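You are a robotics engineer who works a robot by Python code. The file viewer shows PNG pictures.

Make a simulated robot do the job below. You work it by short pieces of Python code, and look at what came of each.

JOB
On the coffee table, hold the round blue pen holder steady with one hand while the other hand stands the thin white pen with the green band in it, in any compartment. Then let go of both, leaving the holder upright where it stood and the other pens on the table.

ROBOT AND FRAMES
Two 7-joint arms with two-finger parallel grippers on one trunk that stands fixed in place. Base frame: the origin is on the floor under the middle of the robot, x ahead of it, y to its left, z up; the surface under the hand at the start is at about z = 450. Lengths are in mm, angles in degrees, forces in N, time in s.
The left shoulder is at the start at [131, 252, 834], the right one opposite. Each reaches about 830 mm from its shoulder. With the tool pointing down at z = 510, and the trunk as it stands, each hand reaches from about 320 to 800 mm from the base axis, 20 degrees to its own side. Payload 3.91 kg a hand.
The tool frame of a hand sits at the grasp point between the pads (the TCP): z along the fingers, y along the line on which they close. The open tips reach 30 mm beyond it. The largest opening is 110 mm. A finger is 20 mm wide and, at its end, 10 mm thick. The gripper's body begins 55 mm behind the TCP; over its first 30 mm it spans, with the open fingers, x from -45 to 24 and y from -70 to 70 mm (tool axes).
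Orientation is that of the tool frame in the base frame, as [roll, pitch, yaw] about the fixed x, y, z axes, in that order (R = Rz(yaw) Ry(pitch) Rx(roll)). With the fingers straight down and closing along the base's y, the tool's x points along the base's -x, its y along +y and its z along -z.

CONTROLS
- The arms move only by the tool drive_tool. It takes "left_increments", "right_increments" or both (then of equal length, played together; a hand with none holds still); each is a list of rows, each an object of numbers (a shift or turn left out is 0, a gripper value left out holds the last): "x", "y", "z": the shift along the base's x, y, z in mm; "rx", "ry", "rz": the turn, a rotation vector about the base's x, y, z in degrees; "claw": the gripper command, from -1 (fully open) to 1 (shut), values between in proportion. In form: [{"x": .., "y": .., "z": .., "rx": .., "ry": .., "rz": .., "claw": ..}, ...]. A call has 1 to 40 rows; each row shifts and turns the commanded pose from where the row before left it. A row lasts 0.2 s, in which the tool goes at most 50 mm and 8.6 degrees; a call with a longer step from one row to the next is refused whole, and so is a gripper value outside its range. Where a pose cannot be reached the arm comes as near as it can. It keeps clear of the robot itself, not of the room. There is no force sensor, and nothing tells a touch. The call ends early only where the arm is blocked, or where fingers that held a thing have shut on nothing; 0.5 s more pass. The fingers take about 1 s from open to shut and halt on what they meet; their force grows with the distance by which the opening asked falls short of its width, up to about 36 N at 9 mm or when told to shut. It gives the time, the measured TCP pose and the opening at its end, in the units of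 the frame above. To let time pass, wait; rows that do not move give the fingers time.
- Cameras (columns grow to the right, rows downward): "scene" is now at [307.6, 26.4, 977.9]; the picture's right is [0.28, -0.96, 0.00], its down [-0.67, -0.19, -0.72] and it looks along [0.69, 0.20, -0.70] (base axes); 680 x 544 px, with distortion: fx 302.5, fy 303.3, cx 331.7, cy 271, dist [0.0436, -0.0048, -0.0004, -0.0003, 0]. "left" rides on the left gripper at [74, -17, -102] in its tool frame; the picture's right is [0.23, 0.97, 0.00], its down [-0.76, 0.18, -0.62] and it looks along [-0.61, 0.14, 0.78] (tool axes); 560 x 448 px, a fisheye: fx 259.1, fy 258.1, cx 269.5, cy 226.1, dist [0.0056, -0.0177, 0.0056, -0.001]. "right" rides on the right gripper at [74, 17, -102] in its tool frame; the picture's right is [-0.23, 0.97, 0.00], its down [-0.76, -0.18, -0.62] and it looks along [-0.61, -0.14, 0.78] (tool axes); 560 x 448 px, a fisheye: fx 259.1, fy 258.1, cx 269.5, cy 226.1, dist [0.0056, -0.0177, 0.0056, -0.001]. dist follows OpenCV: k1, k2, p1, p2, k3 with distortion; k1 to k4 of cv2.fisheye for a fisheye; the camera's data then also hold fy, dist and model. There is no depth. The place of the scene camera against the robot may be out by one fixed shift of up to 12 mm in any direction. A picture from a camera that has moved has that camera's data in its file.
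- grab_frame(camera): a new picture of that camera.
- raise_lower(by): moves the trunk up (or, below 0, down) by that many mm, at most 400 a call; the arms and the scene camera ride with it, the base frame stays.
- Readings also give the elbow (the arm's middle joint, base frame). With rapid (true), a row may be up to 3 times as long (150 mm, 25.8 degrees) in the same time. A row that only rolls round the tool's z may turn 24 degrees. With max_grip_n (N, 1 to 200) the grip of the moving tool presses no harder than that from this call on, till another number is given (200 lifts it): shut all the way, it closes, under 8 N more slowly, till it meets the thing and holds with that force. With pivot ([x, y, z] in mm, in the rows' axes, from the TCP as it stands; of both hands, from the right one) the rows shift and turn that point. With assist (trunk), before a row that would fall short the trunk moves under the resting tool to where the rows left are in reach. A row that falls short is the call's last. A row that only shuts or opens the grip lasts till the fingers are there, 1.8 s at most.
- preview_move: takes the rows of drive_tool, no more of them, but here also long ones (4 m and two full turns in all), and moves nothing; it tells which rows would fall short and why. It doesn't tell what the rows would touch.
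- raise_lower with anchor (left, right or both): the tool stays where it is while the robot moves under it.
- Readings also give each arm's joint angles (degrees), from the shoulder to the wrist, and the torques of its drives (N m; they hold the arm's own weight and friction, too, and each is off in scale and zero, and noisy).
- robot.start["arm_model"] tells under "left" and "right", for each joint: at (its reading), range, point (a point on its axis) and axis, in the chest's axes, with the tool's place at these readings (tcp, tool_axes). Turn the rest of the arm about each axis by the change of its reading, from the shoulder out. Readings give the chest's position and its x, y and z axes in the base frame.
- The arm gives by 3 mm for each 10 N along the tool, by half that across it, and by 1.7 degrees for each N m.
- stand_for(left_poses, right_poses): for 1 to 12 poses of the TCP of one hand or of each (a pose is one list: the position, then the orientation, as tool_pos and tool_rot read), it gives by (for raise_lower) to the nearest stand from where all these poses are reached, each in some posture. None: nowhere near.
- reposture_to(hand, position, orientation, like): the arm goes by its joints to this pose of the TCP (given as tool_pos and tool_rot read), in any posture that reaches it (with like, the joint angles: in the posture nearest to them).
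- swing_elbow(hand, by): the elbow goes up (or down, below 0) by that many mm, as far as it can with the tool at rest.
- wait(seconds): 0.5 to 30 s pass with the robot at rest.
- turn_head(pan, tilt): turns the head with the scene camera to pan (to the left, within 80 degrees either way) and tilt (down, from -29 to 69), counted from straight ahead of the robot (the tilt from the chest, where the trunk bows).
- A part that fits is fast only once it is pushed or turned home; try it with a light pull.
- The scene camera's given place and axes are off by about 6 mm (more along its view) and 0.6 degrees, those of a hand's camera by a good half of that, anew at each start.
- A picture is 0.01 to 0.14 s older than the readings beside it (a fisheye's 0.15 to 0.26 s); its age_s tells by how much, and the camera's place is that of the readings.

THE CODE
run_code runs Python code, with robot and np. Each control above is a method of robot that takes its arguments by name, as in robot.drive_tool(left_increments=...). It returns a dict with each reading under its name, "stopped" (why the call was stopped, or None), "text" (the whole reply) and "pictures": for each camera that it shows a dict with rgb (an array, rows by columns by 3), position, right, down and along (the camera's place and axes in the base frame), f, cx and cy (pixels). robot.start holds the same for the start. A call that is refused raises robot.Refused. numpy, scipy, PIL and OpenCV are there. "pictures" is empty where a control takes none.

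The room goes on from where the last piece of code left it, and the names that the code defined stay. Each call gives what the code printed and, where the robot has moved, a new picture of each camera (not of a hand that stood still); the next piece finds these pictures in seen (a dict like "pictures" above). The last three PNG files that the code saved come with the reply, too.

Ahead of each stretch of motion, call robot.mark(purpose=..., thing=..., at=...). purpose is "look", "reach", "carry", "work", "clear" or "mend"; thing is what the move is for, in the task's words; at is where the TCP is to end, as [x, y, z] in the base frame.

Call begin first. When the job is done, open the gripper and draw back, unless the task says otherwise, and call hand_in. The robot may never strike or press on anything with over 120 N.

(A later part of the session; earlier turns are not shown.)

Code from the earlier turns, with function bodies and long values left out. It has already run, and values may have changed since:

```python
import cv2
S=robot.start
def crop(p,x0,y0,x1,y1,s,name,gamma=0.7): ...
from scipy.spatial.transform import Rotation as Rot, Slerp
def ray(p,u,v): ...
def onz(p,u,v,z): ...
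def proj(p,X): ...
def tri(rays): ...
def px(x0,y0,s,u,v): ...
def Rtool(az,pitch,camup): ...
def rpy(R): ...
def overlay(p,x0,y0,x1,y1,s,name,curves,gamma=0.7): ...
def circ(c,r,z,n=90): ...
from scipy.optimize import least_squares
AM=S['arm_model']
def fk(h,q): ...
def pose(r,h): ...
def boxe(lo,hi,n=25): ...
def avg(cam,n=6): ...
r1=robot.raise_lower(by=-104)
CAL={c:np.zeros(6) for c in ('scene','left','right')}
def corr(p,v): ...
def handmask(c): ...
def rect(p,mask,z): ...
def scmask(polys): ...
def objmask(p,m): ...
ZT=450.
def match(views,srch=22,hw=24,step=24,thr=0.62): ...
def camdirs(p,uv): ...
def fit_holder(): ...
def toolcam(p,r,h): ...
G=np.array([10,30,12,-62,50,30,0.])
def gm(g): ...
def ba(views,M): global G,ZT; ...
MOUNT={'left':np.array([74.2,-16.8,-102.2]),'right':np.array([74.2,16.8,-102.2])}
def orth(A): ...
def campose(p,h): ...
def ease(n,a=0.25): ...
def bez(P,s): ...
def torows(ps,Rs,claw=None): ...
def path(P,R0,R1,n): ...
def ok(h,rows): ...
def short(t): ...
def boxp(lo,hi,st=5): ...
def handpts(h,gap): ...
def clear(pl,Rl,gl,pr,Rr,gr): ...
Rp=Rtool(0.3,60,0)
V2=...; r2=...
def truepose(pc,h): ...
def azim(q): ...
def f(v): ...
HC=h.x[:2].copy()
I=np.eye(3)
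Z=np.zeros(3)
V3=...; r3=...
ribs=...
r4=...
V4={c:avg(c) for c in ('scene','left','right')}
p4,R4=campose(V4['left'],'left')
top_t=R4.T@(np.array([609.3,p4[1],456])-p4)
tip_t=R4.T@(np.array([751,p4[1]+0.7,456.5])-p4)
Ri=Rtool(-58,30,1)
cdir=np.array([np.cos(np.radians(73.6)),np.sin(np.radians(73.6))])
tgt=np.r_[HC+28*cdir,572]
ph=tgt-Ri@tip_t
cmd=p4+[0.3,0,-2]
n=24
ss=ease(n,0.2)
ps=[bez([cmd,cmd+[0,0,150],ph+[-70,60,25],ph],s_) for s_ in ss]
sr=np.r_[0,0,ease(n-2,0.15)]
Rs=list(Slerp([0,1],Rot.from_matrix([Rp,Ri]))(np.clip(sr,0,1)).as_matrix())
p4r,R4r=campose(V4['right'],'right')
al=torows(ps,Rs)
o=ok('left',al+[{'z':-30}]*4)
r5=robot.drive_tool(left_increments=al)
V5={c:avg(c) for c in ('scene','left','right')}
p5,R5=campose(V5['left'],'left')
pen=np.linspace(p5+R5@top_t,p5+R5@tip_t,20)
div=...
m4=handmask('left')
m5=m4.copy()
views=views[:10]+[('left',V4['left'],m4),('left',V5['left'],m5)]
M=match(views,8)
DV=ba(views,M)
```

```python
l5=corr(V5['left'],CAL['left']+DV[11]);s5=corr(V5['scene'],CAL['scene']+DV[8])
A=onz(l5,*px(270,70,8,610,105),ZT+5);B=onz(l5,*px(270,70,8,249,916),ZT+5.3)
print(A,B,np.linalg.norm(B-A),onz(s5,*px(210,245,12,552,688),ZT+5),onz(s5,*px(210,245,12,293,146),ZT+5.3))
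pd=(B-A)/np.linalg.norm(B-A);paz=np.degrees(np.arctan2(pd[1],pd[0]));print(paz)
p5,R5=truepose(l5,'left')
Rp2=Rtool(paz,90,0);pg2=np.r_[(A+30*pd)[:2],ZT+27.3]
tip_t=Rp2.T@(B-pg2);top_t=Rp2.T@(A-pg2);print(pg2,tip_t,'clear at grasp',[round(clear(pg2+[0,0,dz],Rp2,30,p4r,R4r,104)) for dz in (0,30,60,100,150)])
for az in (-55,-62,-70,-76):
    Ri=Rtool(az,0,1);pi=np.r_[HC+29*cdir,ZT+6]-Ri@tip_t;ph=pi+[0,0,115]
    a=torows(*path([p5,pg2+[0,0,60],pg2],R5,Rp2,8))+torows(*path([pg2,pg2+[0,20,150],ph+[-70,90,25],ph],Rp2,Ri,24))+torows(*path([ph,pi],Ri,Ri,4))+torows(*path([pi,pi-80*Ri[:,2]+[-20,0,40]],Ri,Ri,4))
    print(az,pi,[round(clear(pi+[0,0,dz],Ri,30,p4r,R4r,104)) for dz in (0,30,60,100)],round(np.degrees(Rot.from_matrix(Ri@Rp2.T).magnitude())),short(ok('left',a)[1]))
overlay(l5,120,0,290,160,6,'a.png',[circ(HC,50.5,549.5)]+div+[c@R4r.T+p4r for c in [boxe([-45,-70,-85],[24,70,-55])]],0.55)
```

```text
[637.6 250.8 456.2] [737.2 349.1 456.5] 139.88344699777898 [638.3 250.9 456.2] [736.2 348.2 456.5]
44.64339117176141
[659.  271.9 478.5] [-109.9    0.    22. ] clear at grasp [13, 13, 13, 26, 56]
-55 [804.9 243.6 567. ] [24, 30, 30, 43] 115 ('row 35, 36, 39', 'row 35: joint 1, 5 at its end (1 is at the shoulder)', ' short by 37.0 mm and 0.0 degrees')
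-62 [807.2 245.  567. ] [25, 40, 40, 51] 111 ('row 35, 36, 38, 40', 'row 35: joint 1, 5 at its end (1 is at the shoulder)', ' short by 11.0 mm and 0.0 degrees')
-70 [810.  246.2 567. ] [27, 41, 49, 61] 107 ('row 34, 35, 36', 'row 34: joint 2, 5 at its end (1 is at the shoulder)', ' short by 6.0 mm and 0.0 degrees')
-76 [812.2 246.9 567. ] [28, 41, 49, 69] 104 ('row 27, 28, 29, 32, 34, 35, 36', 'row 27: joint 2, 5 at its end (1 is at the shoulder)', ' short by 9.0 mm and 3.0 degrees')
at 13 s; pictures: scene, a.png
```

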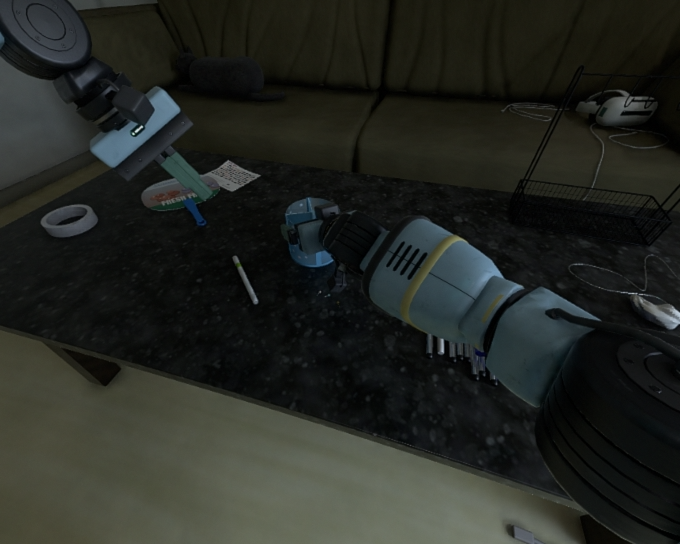

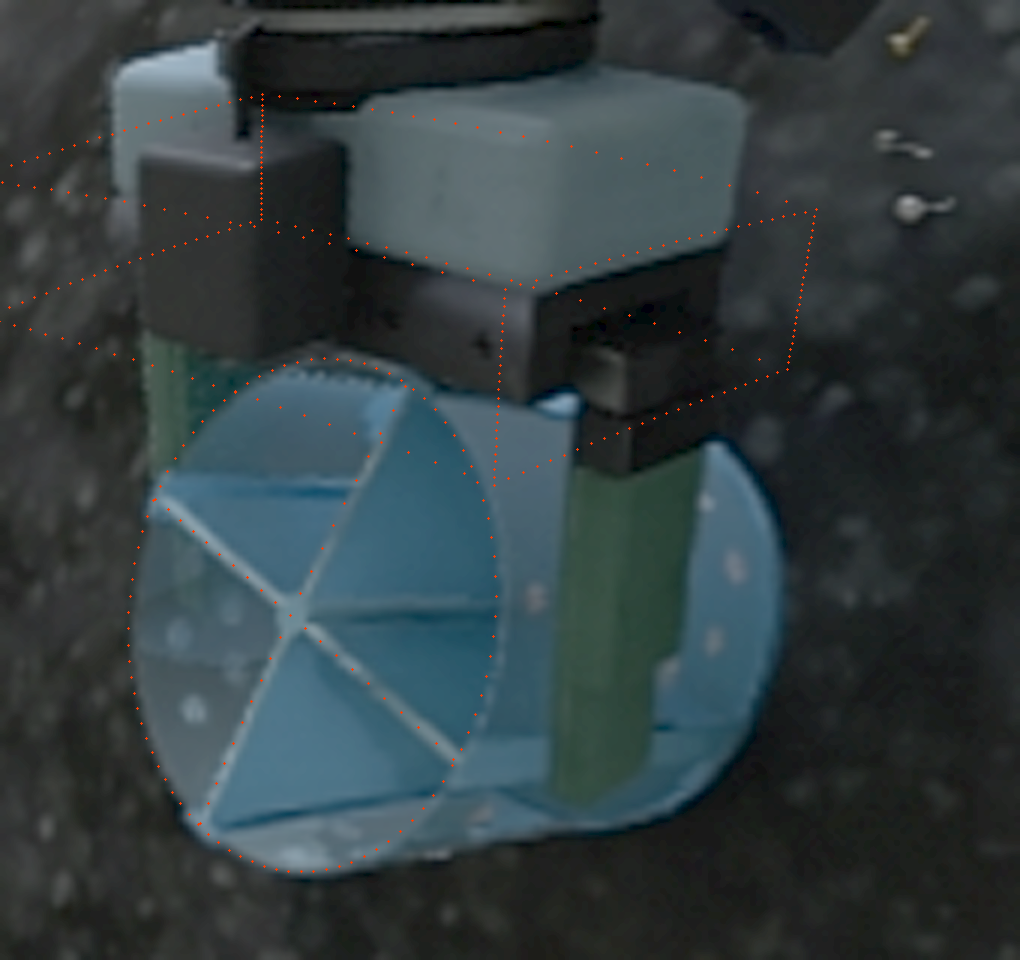

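```python
def handpts(h,gap):
    cy=MOUNT[h][1]
    return np.vstack([boxp([-10,gap/2,-55],[10,gap/2+14,28]),boxp([-10,-gap/2-14,-55],[10,-gap/2,28]),boxp([-14,-gap/2-16,-75],[14,gap/2+16,-48]),boxp([-26,-60,-115],[26,60,-55]),boxp([-46,-20,-95],[-20,20,-55]),boxp([20,cy-18,-140],[102,cy+18,-95]),boxp([-48,-48,-240],[48,48,-115],8)])
CP=np.array(r5['chest position']);CA=np.array(r5['chest axes']).T
def fkb(h,q):
    p,R,pts=fk(h,q);return CP+CA@p,CA@R,[CP+CA@x for x in pts]
def ik(h,p,R,q0,j3=None):
    def f(q):
        a,b,_=fkb(h,q);return np.r_[a-p,3*Rot.from_matrix(orth(b)@R.T).as_rotvec(degrees=True),(q[2]-j3) if j3 is not None else 0,0.003*(q-q0)]
    s=least_squares(f,q0);return s.x,np.linalg.norm(s.fun[:6])
for az,pt in ((-55,0),(-62,0),(-62,10),(-62,20)):
    Ri=Rtool(az,pt,1);pi=np.r_[HC+29*cdir,567]-22*Ri[:,2];q=np.array([0,120,45,50,150,-60,20.]);print(az,pt)
    for j3 in (-20,0,20,40,60,80,100,120):
        qq,e=ik('left',pi,Ri,q,j3);print('   ',qq,round(e,1),fkb('left',qq)[2][3])
```

```text
-55 0
    [-33.3 174.1 -20.   58.4 301.4 -86.   44.4] 0.0 [484.6 296.4 767.2]
    [-31.4 163.5   0.   58.4 282.2 -75.3  40.1] 0.0 [473.3 346.3 774.3]
    [-33.3 153.5  20.   58.4 263.6 -64.3  39.5] 0.0 [457.3 391.3 762.8]
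    [-38.6 145.6  40.   58.4 245.1 -54.8  42.6] 0.0 [440.6 424.2 738.8]
    [-46.4 140.4  60.   58.4 226.2 -47.6  48.9] 0.0 [425.5 444.3 709. ]
    [-55.6 137.8  80.   58.4 206.1 -42.8  58. ] 0.0 [412.6 453.6 677. ]
    [-65.2 137.8 100.   58.4 184.6 -40.8  69.2] 0.0 [401.9 453.6 644.2]
    [-74.4 140.4 120.   58.4 161.9 -41.7  81.2] 0.0 [393.6 444.3 610.8]
-62 0
    [-38.1 171.6 -20.   46.4 296.2 -88.8  50.9] 0.0 [483.3 310.5 739.5]
    [-36.6 163.5   0.   46.4 276.4 -80.2  48.4] 0.0 [474.8 346.5 745.3]
    [-38.  155.7  20.   46.5 257.1 -71.6  48.9] 0.0 [463.  379.7 738. ]
    [-42.2 149.3  40.   46.5 238.  -64.3  52.2] 0.0 [450.4 405.3 720.8]
    [-48.4 144.9  60.   46.5 219.  -58.8  57.7] 0.0 [438.5 421.9 697.9]
    [-55.8 142.8  80.   46.5 199.7 -55.4  64.9] 0.0 [428.2 429.9 672.1]
    [-63.6 142.8 100.   46.5 180.  -54.3  73. ] 0.0 [419.8 429.9 645.1]
    [-71.1 144.9 120.   46.5 159.8 -55.5  81.3] 0.0 [413.6 421.9 618.1]
-62 10
    [-32.3 172.4 -20.   51.3 286.8 -82.5  52.3] 0.0 [482.6 306.4 772.6]
    [-30.7 163.3   0.   51.3 267.1 -72.6  51.1] 0.0 [472.4 347.8 778.2]
    [-32.3 154.6  20.   51.3 247.1 -63.3  53.4] 0.0 [459.4 385.7 768.5]
    [-36.9 147.6  40.   51.3 226.9 -56.   58.9] 0.0 [446.4 414.3 747.7]
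    [-43.8 142.8  60.   51.3 206.4 -51.2  66.8] 0.0 [434.8 432.3 721.1]
    [-51.9 140.5  80.   51.3 185.8 -49.2  76. ] 0.0 [425.2 440.9 692. ]
    [-60.5 140.5 100.   51.3 165.4 -49.7  85.4] 0.0 [417.9 440.9 662. ]
    [-68.7 142.8 120.   51.3 145.4 -52.8  93.9] 0.0 [412.8 432.3 631.8]
-62 20
    [-27.7 173.5 -20.   53.8 277.4 -76.   56. ] 0.0 [480.1 299.9 799.3]
    [-25.9 163.9   0.   53.8 257.3 -65.5  56.5] 0.0 [469.4 344.4 804.6]
    [-27.7 154.7  20.   53.9 236.  -56.3  61.1] 0.0 [456.7 384.9 793.1]
    [-32.5 147.4  40.   53.9 213.8 -49.8  69.2] 0.0 [444.5 415.3 770. ]
    [-39.7 142.4  60.   53.9 191.4 -46.6  79.4] 0.0 [434.3 434.4 741. ]
    [-48.2 140.   80.   53.9 169.8 -46.5  89.9] 0.0 [426.3 443.3 709.9]
    [-57.2 140.  100.   53.8 149.6 -49.1  99.3] 0.0 [420.5 443.3 678. ]
    [-65.7 142.4 120.   53.8 130.5 -54.  106.7] 0.0 [417.1 434.4 646. ]
at 13 s; pictures: none, as the robot has not moved
```

```python
for gp,lean in ((90,0),(90,6),(90,12),(85,0),(85,6),(85,12),(80,6),(80,12)):
  Rp2=Rtool(paz,gp,0);pg2=np.r_[(A+20.5*pd)[:2],ZT+0.3]-Rp2@[9.5,0,27]
  tip_t=Rp2.T@(B-pg2);top_t=Rp2.T@(A-pg2)
  for az in (-40,-48,-56,-64):
    Ri=Rtool(az,90-gp+lean,1);up=Ri@(top_t-tip_t);up/=np.linalg.norm(up)
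    pi=np.r_[HC+29*cdir,ZT+53]-47*up-Ri@tip_t;ph=pi+115*up
    a=torows(*path([p5,pg2+[0,0,60],pg2],R5,Rp2,8))+torows(*path([pg2,pg2+[0,20,150],ph+[-70,90,25],ph],Rp2,Ri,20))+torows(*path([ph,pi],Ri,Ri,8))+torows(*path([pi,pi-60*Ri[:,2]+[-20,0,40]],Ri,Ri,4))
    print(gp,lean,az,pi,round(clear(pg2,Rp2,30,p4r,R4r,104)),[round(clear(pi+dz*up,Ri,30,p4r,R4r,104)) for dz in (0,30,60)],short(ok('left',a)[1]))
```

```text
90 0 -40 [800.6 239.8 567. ] 25 [15, 19, 36] ('row 32, 33, 34, 35', 'row 32: joint 1, 5 at its end (1 is at the shoulder)', ' short by 18.0 mm and 0.0 degrees')
90 0 -48 [802.8 242.  567. ] 25 [21, 30, 45] ('row 32, 33, 34, 35', 'row 32: joint 1, 5 at its end (1 is at the shoulder)', ' short by 11.0 mm and 1.0 degrees')
90 0 -56 [805.2 243.9 567. ] 25 [23, 37, 47] ('row 33, 34, 35, 38', 'row 33: joint 1, 5 at its end (1 is at the shoulder)', ' short by 17.0 mm and 0.0 degrees')
90 0 -64 [807.9 245.4 567. ] 25 [25, 39, 47] ('row 35, 37, 39', 'row 35: joint 1, 2, 5 at its end (1 is at the shoulder)', ' short by 9.0 mm and 0.0 degrees')
90 6 -40 [805.8 235.5 569. ] 25 [10, 17, 37] ('row 35', 'row 35: joint 1, 5 at its end (1 is at the shoulder)', ' short by 9.0 mm and 1.0 degrees')
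90 6 -48 [807.2 237.  569. ] 25 [21, 29, 44] ('row 36', 'row 36: joint 1, 5 at its end (1 is at the shoulder)', ' short by 8.0 mm and 1.0 degrees')
90 6 -56 [808.9 238.3 569. ] 25 [26, 38, 45] every row is in reach
90 6 -64 [810.8 239.4 569. ] 25 [28, 37, 44] every row is in reach
90 12 -40 [811.  231.1 570.3] 25 [7, 16, 42] every row is in reach
90 12 -48 [811.8 231.9 570.3] 25 [17, 26, 46] every row is in reach
90 12 -56 [812.8 232.6 570.3] 25 [25, 36, 42] every row is in reach
90 12 -64 [813.8 233.2 570.3] 25 [28, 34, 40] every row is in reach
85 0 -40 [800.1 240.2 569.4] 25 [16, 25, 42] ('row 34, 35', 'row 34: joint 1, 5 at its end (1 is at the shoulder)', ' short by 7.0 mm and 0.0 degrees')
85 0 -48 [802.3 242.5 569.4] 25 [24, 35, 47] ('row 35', 'row 35: joint 1, 5 at its end (1 is at the shoulder)', ' short by 16.0 mm and 0.0 degrees')
85 0 -56 [804.8 244.5 569.4] 25 [26, 39, 47] ('row 36', 'row 36: joint 1, 5 at its end (1 is at the shoulder)', ' short by 8.0 mm and 0.0 degrees')
85 0 -64 [807.6 246.1 569.4] 25 [27, 39, 47] every row is in reach
85 6 -40 [805.4 235.8 571.5] 25 [12, 22, 44] every row is in reach
85 6 -48 [806.9 237.4 571.5] 25 [24, 33, 47] every row is in reach
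85 6 -56 [808.7 238.7 571.5] 25 [29, 38, 45] every row is in reach
85 6 -64 [810.6 239.8 571.5] 25 [30, 37, 44] every row is in reach
85 12 -40 [810.8 231.2 572.8] 25 [9, 23, 49] every row is in reach
85 12 -48 [811.7 232.1 572.8] 25 [21, 31, 46] every row is in reach
85 12 -56 [812.7 232.8 572.8] 25 [31, 37, 43] every row is in reach
85 12 -64 [813.7 233.4 572.8] 25 [33, 34, 40] every row is in reach
80 6 -40 [805.2 235.9 574. ] 25 [15, 28, 49] every row is in reach
80 6 -48 [806.8 237.6 574. ] 25 [27, 38, 47] every row is in reach
80 6 -56 [808.5 238.9 574. ] 25 [32, 38, 46] every row is in reach
80 6 -64 [810.5 240.1 574. ] 25 [32, 37, 45] every row is in reach
80 12 -40 [810.9 231.2 575.3] 25 [15, 30, 50] every row is in reach
80 12 -48 [811.7 232.1 575.3] 25 [25, 37, 46] every row is in reach
80 12 -56 [812.7 232.8 575.3] 25 [36, 37, 43] every row is in reach
80 12 -64 [813.7 233.4 575.3] 25 [36, 34, 41] every row is in reach
at 13 s; pictures: scene
```

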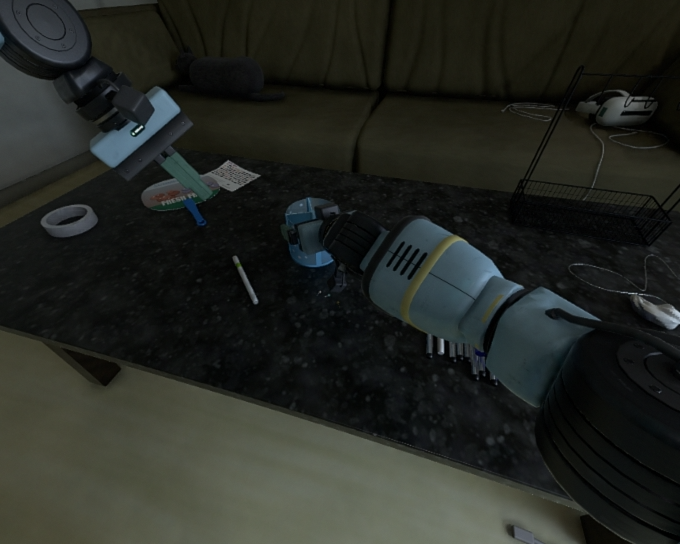

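```python
Rp2=Rtool(paz,88,0);pg2=np.r_[(A+20.5*pd)[:2],ZT+0.0]-Rp2@[9.5,0,27]
n=12
ss=ease(n,0.3);ps=[bez([p5,pg2+[-8,12,100],pg2+[-2,0,50],pg2],s_) for s_ in ss]
Rs=list(Slerp([0,1],Rot.from_matrix([R5,Rp2]))(np.clip(np.r_[ease(n-4),1,1,1,1],0,1)).as_matrix())
print([round(clear(p,R,34,p4r,R4r,104)) for p,R in zip(ps,Rs)])
al=torows(ps,Rs,[0.7,0.5]+[0.38]*(n-2));o=ok('left',al);print(o);assert o[0]
robot.mark(purpose='mend',thing='thin white pen with the green band',at=[float(v) for v in pg2])
r6=robot.drive_tool(left_increments=al);print(r6['text'])
V6={c:avg(c) for c in ('scene','left')}
m6=handmask('left');cv2.fillPoly(m6,[np.array([(175,265),(198,192),(220,166),(255,100),(310,100),(322,186),(365,290)])],0)
views=views[:12]+[('left',V6['left'],m6)]
M=match(views,8);print([(i,j,len(a)) for i,j,a,b in M if j>11]);DV=ba(views,M);print(np.round(DV[12:],2).tolist())
l6=corr(V6['left'],CAL['left']+DV[12]);p6,R6=truepose(l6,'left');print(p6,pg2,rpy(R6),'corner',p6+R6@[9.5,0,G[1]])
overlay(l6,190,100,360,290,5,'a.png',[np.linspace(A,B,29)],0.55)
```

```text
[120, 113, 101, 84, 70, 64, 55, 41, 29, 27, 25, 25, 25]
(True, 'every row is in reach')
clock: 15.7
left_tool_pos: [659.3, 271.6, 481.5]
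left_tool_rot: [180.0, 2.1, -135.1]
left_finger_gap: 34.4
left_joint angles: [-30.6, 141.0, 58.7, 87.1, 99.0, -67.0, 89.1]
left_joint torques: [18.96, 0.87, 5.13, -2.73, -0.07, 0.31, 0.03]
left_elbow: [429.0, 438.0, 785.5]
right_tool_pos: [799.7, 191.0, 527.3]
right_tool_rot: [179.9, 65.9, -139.0]
right_finger_gap: 103.8
right_joint angles: [124.3, -13.9, -95.4, 37.1, -134.7, 16.5, -137.9]
right_joint torques: [18.69, -2.28, 4.54, 0.64, -0.25, -0.61, 0.27]
right_elbow: [460.2, -144.6, 667.3]
left joints allow a turn about the tool's z of: [260.0, -80.0]
trunk travel left (down, up): [-1.0, 513.0]
chest position: [140.8, -0.9, 757.8]
chest axes: [[0.6746, 0.0001, -0.7382], [0.0, 1.0, 0.0001], [0.7382, -0.0001, 0.6746]]
head pan, tilt: [16.2, 44.0]
[(0, 12, 31), (1, 12, 29), (2, 12, 23), (3, 12, 14), (4, 12, 9), (5, 12, 3), (6, 12, 15), (8, 12, 13), (9, 12, 3), (10, 12, 3), (11, 12, 28)]
scene [4.88, 4.73, 6.95, -0.13, -0.02, -0.01] [0.5, 0.46, 0.69, 0.04, 0.05, 0.05]
left [-0.17, -1.74, -5.09, 0.01, -0.27, 0.18] [0.26, 0.33, 0.43, 0.04, 0.05, 0.04]
right [-0.96, 0.83, -0.57, -0.19, 0.07, 0.29] [0.29, 0.35, 0.42, 0.07, 0.05, 0.05]
ZT 451.252100616086 0.46502394967320443 rms 0.40825040989590267 [  9.4  27.1  22.1 -65.5  46.3  25.4   0.2]
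[ 0.1 -1.2  0.4  1.9 -0.8  0.4 -0.2 -0.4  0.1  0.2 -0.1 -0.3 -0.1 -0.1
  0.  -0.1]
[ 0.6  0.6 -0.1 -0.3  0.2 -0.4  0.3  0.4 -0.1  0.   0.   0.2  0.1 -0.1
 -0.2  0.1]
[[-0.13, -1.15, 0.09, 0.0, -0.06, -0.0]]
[658.3 272.  480.2] [658.3 271.2 478.5] [-180.     1.9 -135.1] corner [652.3 265.9 452.8]
at 16 s; pictures: scene, left, a.png
```

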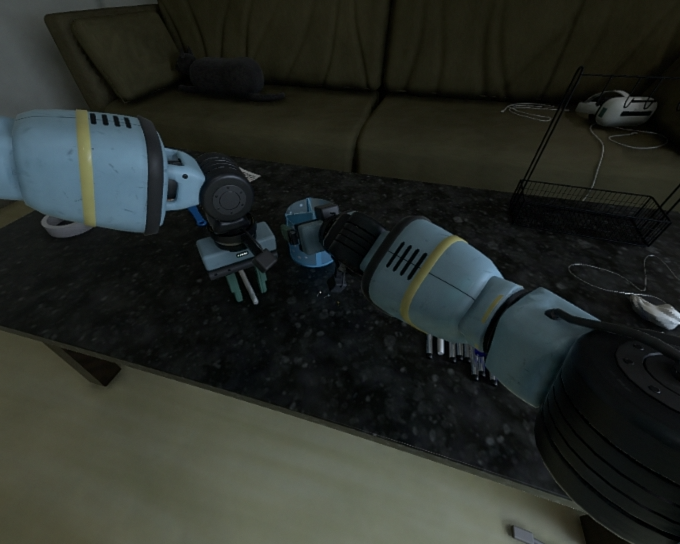

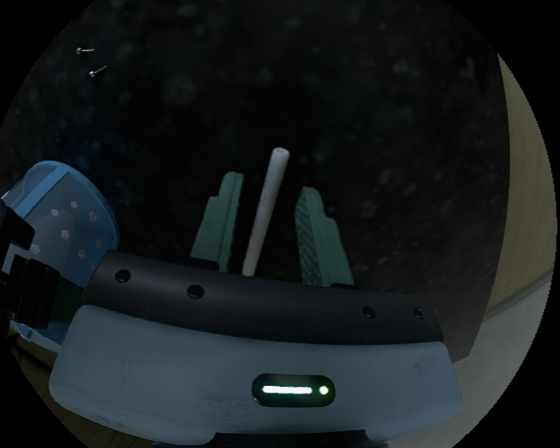

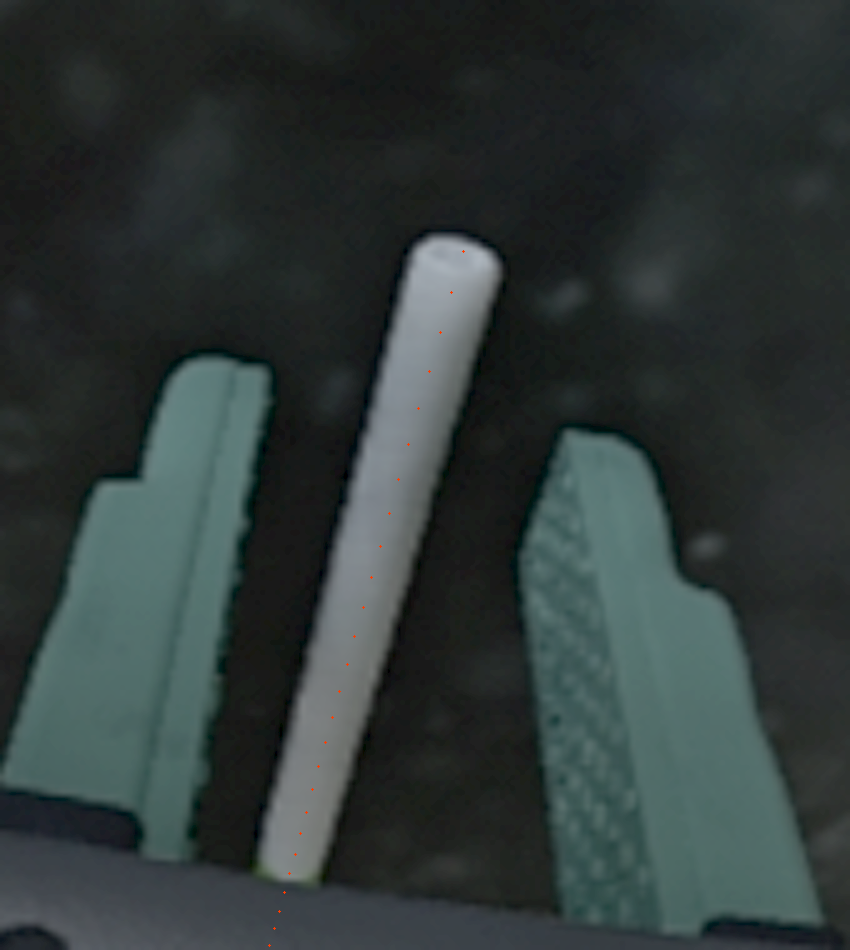

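```python
def regress(r,h):
    m=AM[h];q=r[h+'_joint angles'];R=np.eye(3);t=np.zeros(3);pts=[];axs=[]
    for i in range(7):
        p=np.array(m['point'][i]);a=np.array(m['axis'][i]);pts.append(R@p+t);axs.append(R@a)
        Ri=Rot.from_rotvec(a*np.radians(q[i]-m['at'][i])).as_matrix();t=t+R@(p-Ri@p);R=R@Ri
    tcp=R@np.array(m['tcp'])+t;upv=np.array(r['chest axes'])@[0,0,1.]
    X=np.zeros((7,3))
    for k,(P_,nj) in enumerate(((pts[3],3),(pts[5],5),(tcp,7))):
        for j in range(nj): X[j,k]=axs[j]@np.cross(P_-pts[j],upv)/1000
    return X,np.array(r[h+'_joint torques'])
D=[regress(r,'left') for r in (S,r1,r2,r3,r5)]
w=np.linalg.lstsq(np.vstack([d[0] for d in D]),np.concatenate([d[1] for d in D]),rcond=None)[0];print(w)
for nm,r in zip('S123456',(S,r1,r2,r3,r4,r5,r6)):
    X,tq=regress(r,'left');print(nm,np.round(tq-X@w,2).tolist(),'per 10N',-10*X[:,2])
print(np.array(r6['chest position'])+np.array(r6['chest axes']).T@fk('left',r6['left_joint angles'])[0],campose(V6['left'],'left')[0])
```

```text
[30.9  9.5 11. ]
S [0.69, -0.17, -1.13, -0.98, -0.05, 0.12, 0.06] per 10N [-2.9 -1.6 -2.7  1.1 -0.   0.   0. ]
1 [-0.6, -0.68, -1.2, -0.95, -0.09, 0.12, 0.03] per 10N [-2.6 -1.6 -2.6  1.   0.   0.  -0. ]
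2 [1.55, -0.37, -1.8, -0.9, 0.4, -0.09, -0.05] per 10N [-4.3 -0.9 -3.6  0.7  0.6 -0.4 -0. ]
3 [1.14, -0.52, -1.61, -0.67, 0.29, 0.14, 0.06] per 10N [-4.7 -0.7 -3.4  0.8  0.5 -0.3 -0. ]
4 [-1.15, -0.18, -1.82, -1.72, 0.41, -0.08, 0.02] per 10N [-4.6 -0.7 -3.4  0.8  0.5 -0.3 -0. ]
5 [1.56, -0.43, -1.43, -1.71, -0.3, -0.16, 0.07] per 10N [-5.3 -0.5 -3.7  1.5 -0.5 -0.7  0. ]
6 [0.22, -0.41, -1.92, -1.33, -0.0, 0.31, 0.03] per 10N [-5.  -0.  -3.   0.7  0.1 -0.  -0. ]
[659.1 271.3 479.8] [658.5 272.8 481.1]
at 16 s; pictures: none, as the robot has not moved
```

```python
robot.mark(purpose='mend',thing='thin white pen with the green band',at=[658.5,271.5,479.5])
r7=robot.drive_tool(left_increments=[{'x':0.4,'y':-0.4,'z':-1.0,'claw':0.55},{'claw':1}],max_grip_n=30);print(r7['text'])
V7={c:avg(c) for c in ('scene','left')}
X,tq=regress(r7,'left');print(np.round(tq-X@w,2).tolist(),campose(V7['left'],'left')[0])
crop(V7['left'],190,100,360,290,5,'a.png',0.55)
```

```text
clock: 16.9
left_tool_pos: [660.1, 271.5, 480.5]
left_tool_rot: [179.9, 2.2, -135.4]
left_finger_gap: 7.9
left_joint angles: [-30.6, 141.2, 58.6, 86.9, 99.0, -66.9, 88.9]
left_joint torques: [17.19, 0.79, 4.26, -0.58, 0.13, 0.32, 0.06]
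left_elbow: [427.5, 442.5, 786.5]
right_tool_pos: [799.6, 191.1, 527.3]
right_tool_rot: [180.0, 65.9, -139.0]
right_finger_gap: 103.8
right_joint angles: [124.3, -13.9, -95.4, 37.1, -134.7, 16.5, -137.9]
right_joint torques: [18.4, -1.7, 4.98, 1.59, -0.31, -0.57, 0.25]
right_elbow: [460.2, -144.6, 667.3]
left joints allow a turn about the tool's z of: [260.0, -80.0]
trunk travel left (down, up): [-1.0, 513.0]
chest position: [140.8, -0.9, 757.7]
chest axes: [[0.6747, 0.0001, -0.7381], [0.0, 1.0, 0.0001], [0.7381, -0.0001, 0.6747]]
head pan, tilt: [16.2, 44.0]
[-1.59, -0.48, -2.78, 0.84, 0.2, 0.32, 0.06] [659.1 272.  480.7]
at 17 s; pictures: scene, left, a.png
```

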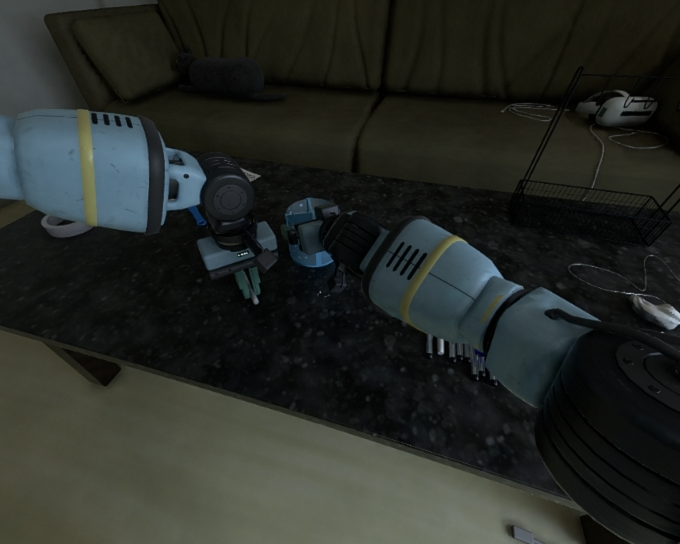

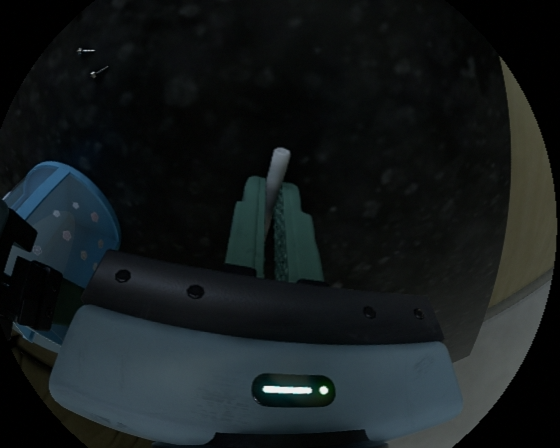

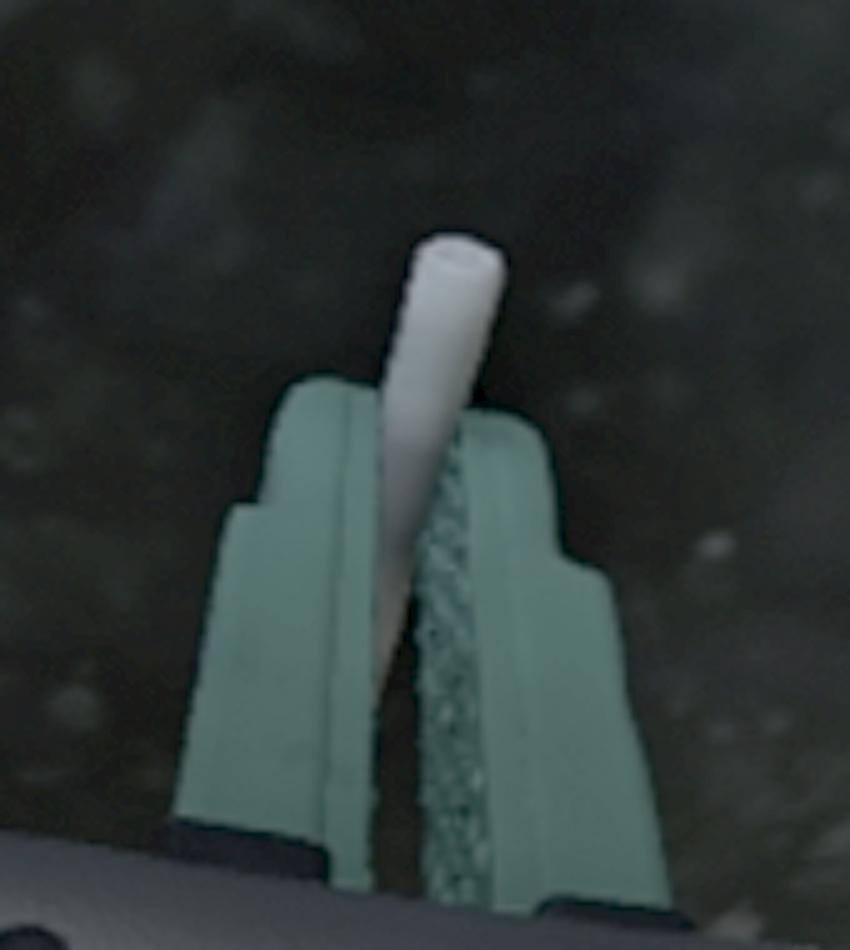

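```python
p7=np.array([659.0,271.5,480.3]);R7=campose(V7['left'],'left')[1]
top_t=R7.T@(A-p7);tip_t=R7.T@(B+1.5*pd-p7);top_t[1]=tip_t[1]=0;print(top_t,tip_t)
robot.mark(purpose='carry',thing='thin white pen with the green band',at=[655,277,508])
r8=robot.drive_tool(left_increments=torows(*path([Z,[0,0,18],[-4,5,30]],I,I,4)));print(r8['text'])
V8={c:avg(c) for c in ('scene','left','right')}
p8,R8=campose(V8['left'],'left');print(p8)
pen=np.linspace(p8+R8@top_t,p8+R8@tip_t,29)
overlay(corr(V8['left'],CAL['left']),190,100,360,290,5,'a.png',[pen],0.55)
overlay(corr(V8['right'],CAL['right']+DV[7]),400,40,560,200,5,'b.png',[pen],0.55)
```

```text
[30.6  0.  23. ] [-110.7    0.    27.9]
clock: 18.2
left_tool_pos: [656.0, 276.2, 509.3]
left_tool_rot: [180.0, 2.1, -135.3]
left_finger_gap: 7.9
left_joint angles: [-27.1, 139.5, 58.8, 89.2, 100.4, -69.4, 88.7]
left_joint torques: [21.4, 0.93, 5.69, -2.35, -0.01, 0.0, -0.03]
left_elbow: [420.1, 451.1, 798.8]
right_tool_pos: [799.9, 191.1, 527.1]
right_tool_rot: [180.0, 65.9, -139.0]
right_finger_gap: 103.8
right_joint angles: [124.3, -13.9, -95.4, 37.1, -134.8, 16.5, -137.9]
right_joint torques: [18.5, -2.13, 4.56, 1.93, -0.32, -0.52, 0.2]
right_elbow: [460.2, -144.6, 667.3]
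left joints allow a turn about the tool's z of: [260.0, -80.0]
trunk travel left (down, up): [-1.0, 513.0]
chest position: [141.1, -0.8, 757.6]
chest axes: [[0.6744, 0.0, -0.7384], [0.0, 1.0, 0.0], [0.7384, 0.0, 0.6744]]
head pan, tilt: [16.2, 44.0]
[655.9 276.  508.1]
at 18 s; pictures: scene, left, a.png, b.png
```

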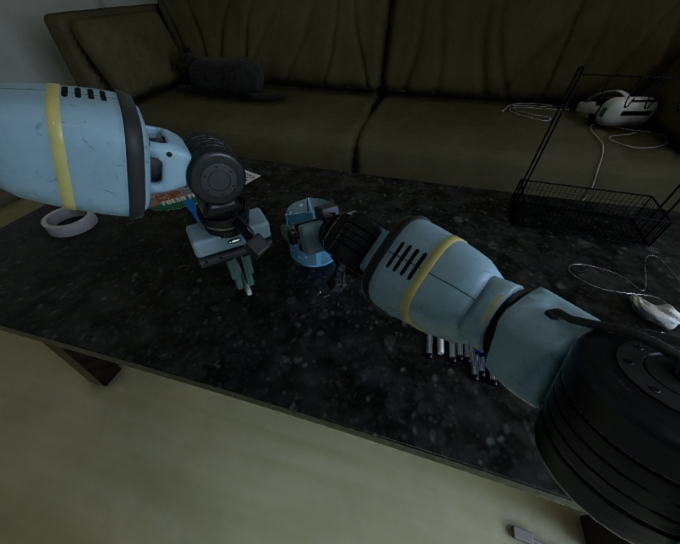

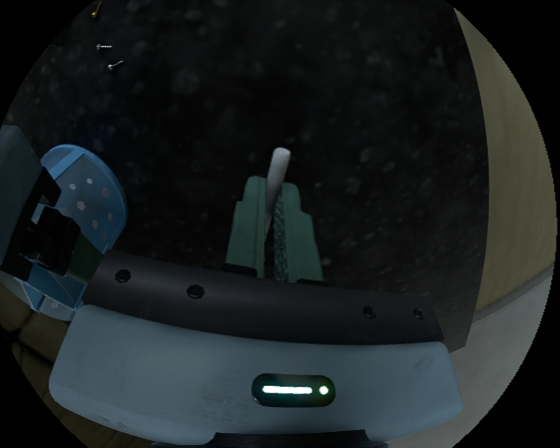

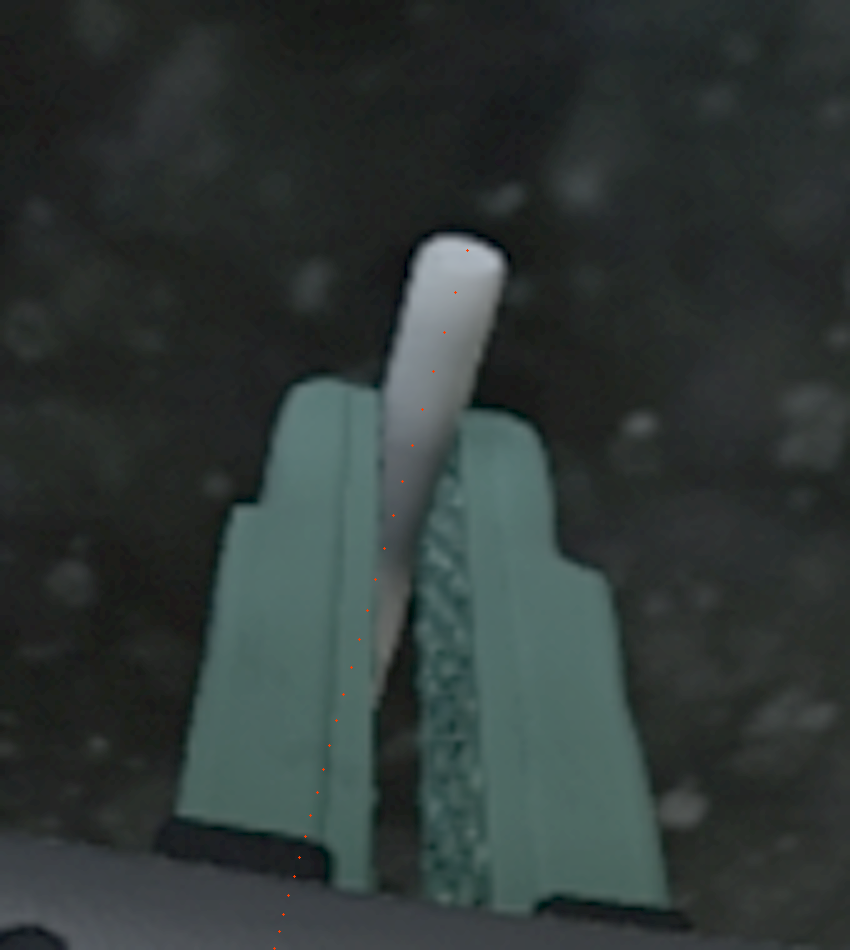

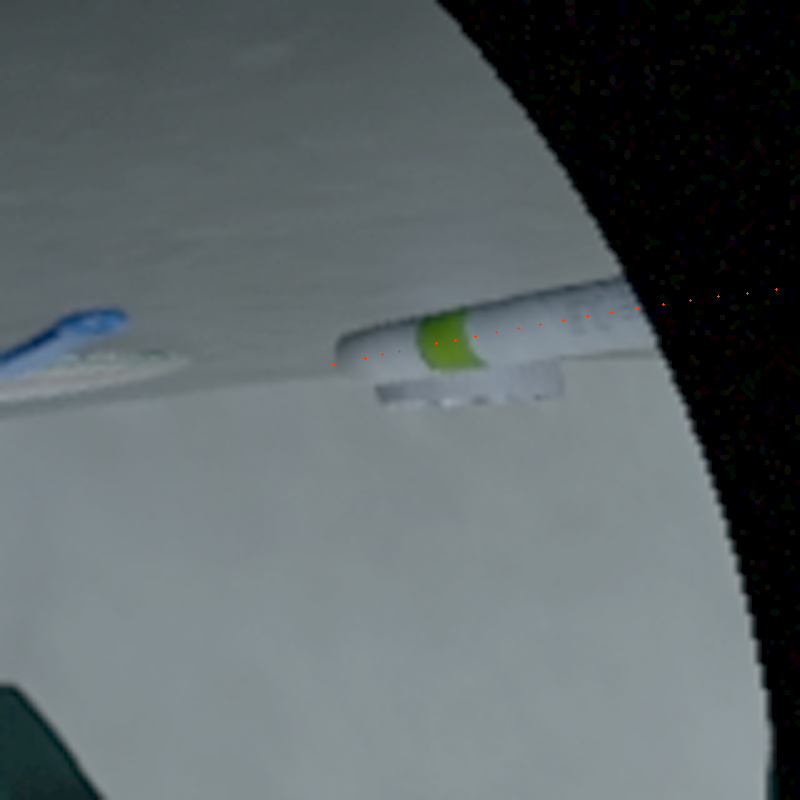

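```python
Ri=Rtool(-60,13,1);up=Ri@(top_t-tip_t);up/=np.linalg.norm(up)
tip_h=np.r_[HC+28*cdir,570];ph=tip_h-Ri@tip_t
tip_i=np.r_[HC+28*cdir,ZT+53]-47*up;pi=tip_i-Ri@tip_t
n=20;ss=ease(n,0.22)
ps=[bez([p8,p8+[-5,25,110],ph+[-70,65,20],ph],s_) for s_ in ss]
Rs=list(Slerp([0,1],Rot.from_matrix([Rp2,Ri]))(np.clip(np.r_[0,ease(n-1,0.2)],0,1)).as_matrix())
cl=[round(clear(p,R,10,p4r,R4r,104)) for p,R in zip(ps,Rs)];print(cl)
for p,R in list(zip(ps,Rs))[::2]: print(p,p+R@tip_t)
al=torows(ps,Rs);print(max(np.linalg.norm([r['rx'],r['ry'],r['rz']]) for r in al))
o=ok('left',al+torows(*path([ph,pi],Ri,Ri,10))+torows(*path([pi,pi-60*Ri[:,2]+[-20,0,40]],Ri,Ri,6)));print(o)
assert o[0] and min(cl)>22 and all((p+R@tip_t)[2]>(564 if np.linalg.norm((p+R@tip_t)[:2]-HC)<80 else 470) for p,R in zip(ps,Rs))
robot.mark(purpose='carry',thing='thin white pen with the green band',at=[float(v) for v in ph])
r9=robot.drive_tool(left_increments=al);print(r9['text'])
V9={c:avg(c) for c in ('scene','left','right')}
p9,R9=campose(V9['left'],'left');print(p9,ph,rpy(R9),rpy(Ri))
pen=np.linspace(p9+R9@top_t,p9+R9@tip_t,20)
overlay(corr(V9['scene'],CAL['scene']),230,80,390,280,5,'a.png',[pen,circ(HC,50.5,549.5)]+div)
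```

```text
[30, 31, 33, 41, 53, 70, 65, 63, 66, 70, 77, 83, 84, 86, 88, 85, 85, 86, 88, 89, 89]
[655.9 276.  508.1] [735.3 354.5 484.1]
[655.8 278.7 520.5] [734.  357.8 494.7]
[658.9 284.1 550.1] [729.8 366.  514.1]
[669.5 288.1 586.1] [728.2 370.8 533.5]
[686.3 288.5 618. ] [732.3 367.2 549.2]
[708.  285.1 644.9] [741.7 355.2 561.4]
[733.  277.5 666. ] [755.6 334.9 569.9]
[760.  265.7 680.2] [773.3 306.9 574.6]
[787.6 249.3 686.7] [793.8 271.8 575. ]
[808.1 233.7 686. ] [810.3 238.8 571.9]
[816.1 226.6 684.2] [817.3 224.6 570. ]
6.634627580302757
(True, 'every row is in reach')
clock: 22.4
left_tool_pos: [815.4, 226.7, 683.9]
left_tool_rot: [-179.6, -76.9, -60.2]
left_finger_gap: 7.9
left_joint angles: [-47.4, 137.9, 96.9, 60.3, 154.6, -44.0, 105.7]
left_joint torques: [23.3, -1.74, 6.49, 0.79, 0.54, 0.57, 0.02]
left_elbow: [420.1, 452.6, 720.9]
right_tool_pos: [799.9, 191.1, 527.1]
right_tool_rot: [180.0, 65.9, -139.0]
right_finger_gap: 103.8
right_joint angles: [124.4, -13.8, -95.3, 37.3, -134.9, 16.7, -137.8]
right_joint torques: [17.96, -1.86, 4.41, 1.94, -0.27, -0.55, 0.26]
right_elbow: [462.2, -142.3, 668.0]
left joints allow a turn about the tool's z of: [290.0, -70.0]
trunk travel left (down, up): [-1.0, 513.0]
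chest position: [142.1, 0.1, 757.7]
chest axes: [[0.6747, 0.0, -0.7381], [0.0, 1.0, 0.0], [0.7381, 0.0, 0.6747]]
head pan, tilt: [16.2, 44.0]
[816.5 227.5 684.7] [816.1 226.6 684.2] [-179.4  -76.9  -60.4] [180. -77. -60.]
at 22 s; pictures: scene, left, a.png
```

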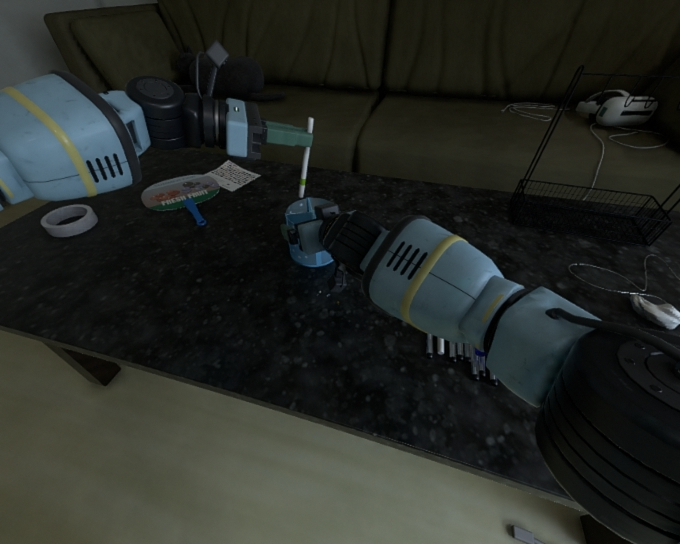

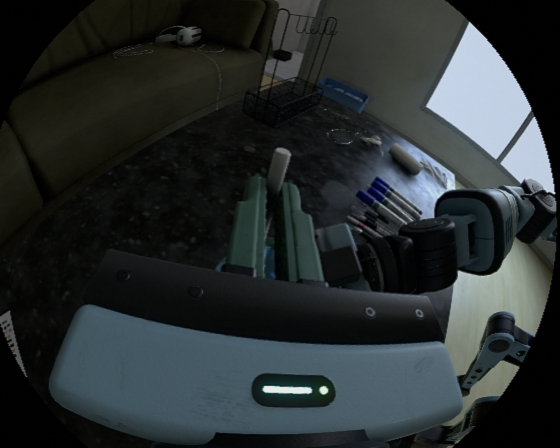

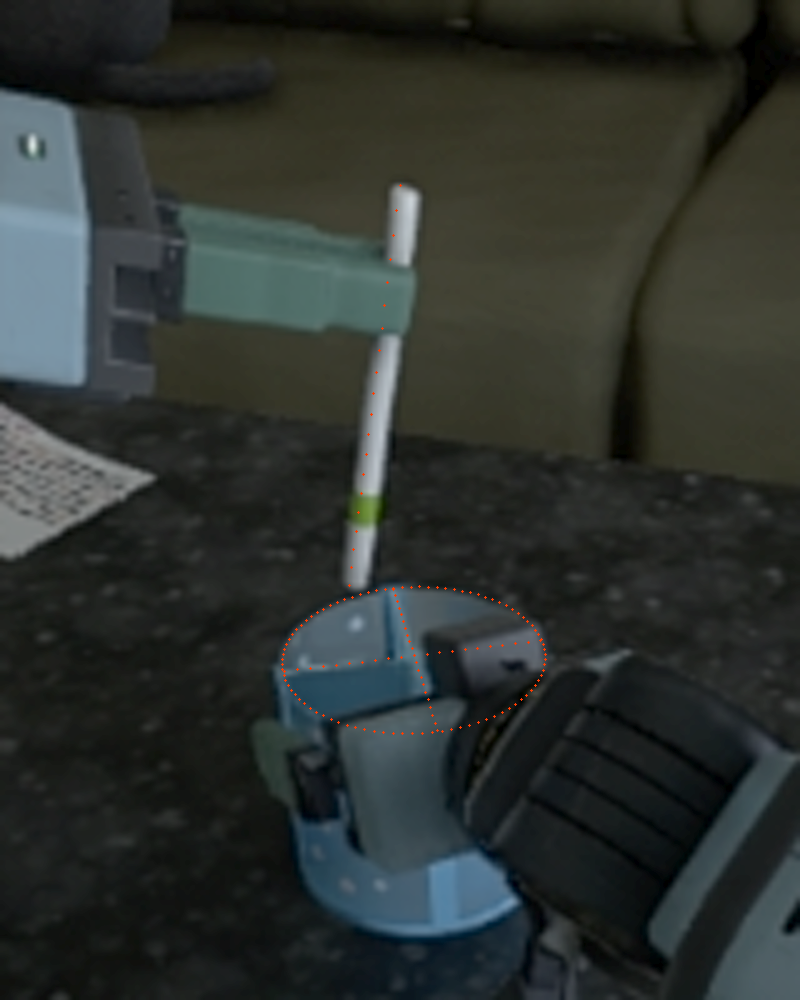

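```python
d=pi-ph+np.array([-0.7,1.2,-1.3]);print(d,tip_i,[round(clear(p9+d*k,R9,30,p4r,R4r,104)) for k in (0.6,0.8,1)])
al=torows(*path([Z,d],I,I,10));o=ok('left',al);print(o);assert o[0]
robot.mark(purpose='carry',thing='thin white pen with the green band',at=[float(v) for v in ph+d])
r10=robot.drive_tool(left_increments=al);print(r10['text'])
V10={c:avg(c) for c in ('scene','left','right')}
p10,R10=campose(V10['left'],'left');print(p10,ph+d,rpy(R10),p10+R10@tip_t)
pen=np.linspace(p10+R10@top_t,p10+R10@tip_t,20)
overlay(corr(V10['scene'],CAL['scene']),230,140,390,290,6,'a.png',[pen,circ(HC,50.5,549.5)]+div)
crop(V10['left'],150,110,410,300,4,'b.png',0.6)
```

```text
[  -5.2    9.  -113.2] [812.8 232.4 458.1] [38, 37, 31]
(True, 'every row is in reach')
clock: 24.9
left_tool_pos: [811.3, 235.5, 569.5]
left_tool_rot: [-179.3, -76.9, -60.5]
left_finger_gap: 7.9
left_joint angles: [-60.3, 139.9, 100.9, 55.3, 159.0, -44.6, 91.2]
left_joint torques: [23.92, -2.78, 5.43, 1.08, 0.51, -0.04, 0.03]
left_elbow: [417.4, 444.8, 664.7]
right_tool_pos: [800.0, 191.0, 527.1]
right_tool_rot: [180.0, 65.9, -139.0]
right_finger_gap: 103.8
right_joint angles: [124.4, -13.8, -95.3, 37.3, -134.9, 16.6, -137.8]
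right_joint torques: [19.53, -1.95, 4.14, 0.72, -0.27, -0.35, 0.2]
right_elbow: [462.2, -142.3, 668.0]
left joints allow a turn about the tool's z of: [270.0, -80.0]
trunk travel left (down, up): [-1.0, 513.0]
chest position: [142.0, 0.1, 757.7]
chest axes: [[0.6747, 0.0, -0.7381], [0.0, 1.0, 0.0], [0.7381, 0.0, 0.6747]]
head pan, tilt: [16.2, 44.0]
[809.8 236.9 571. ] [810.9 235.6 571. ] [-179.3  -77.   -60.5] [811.2 235.1 456.8]
at 25 s; pictures: scene, left, a.png, b.png
```

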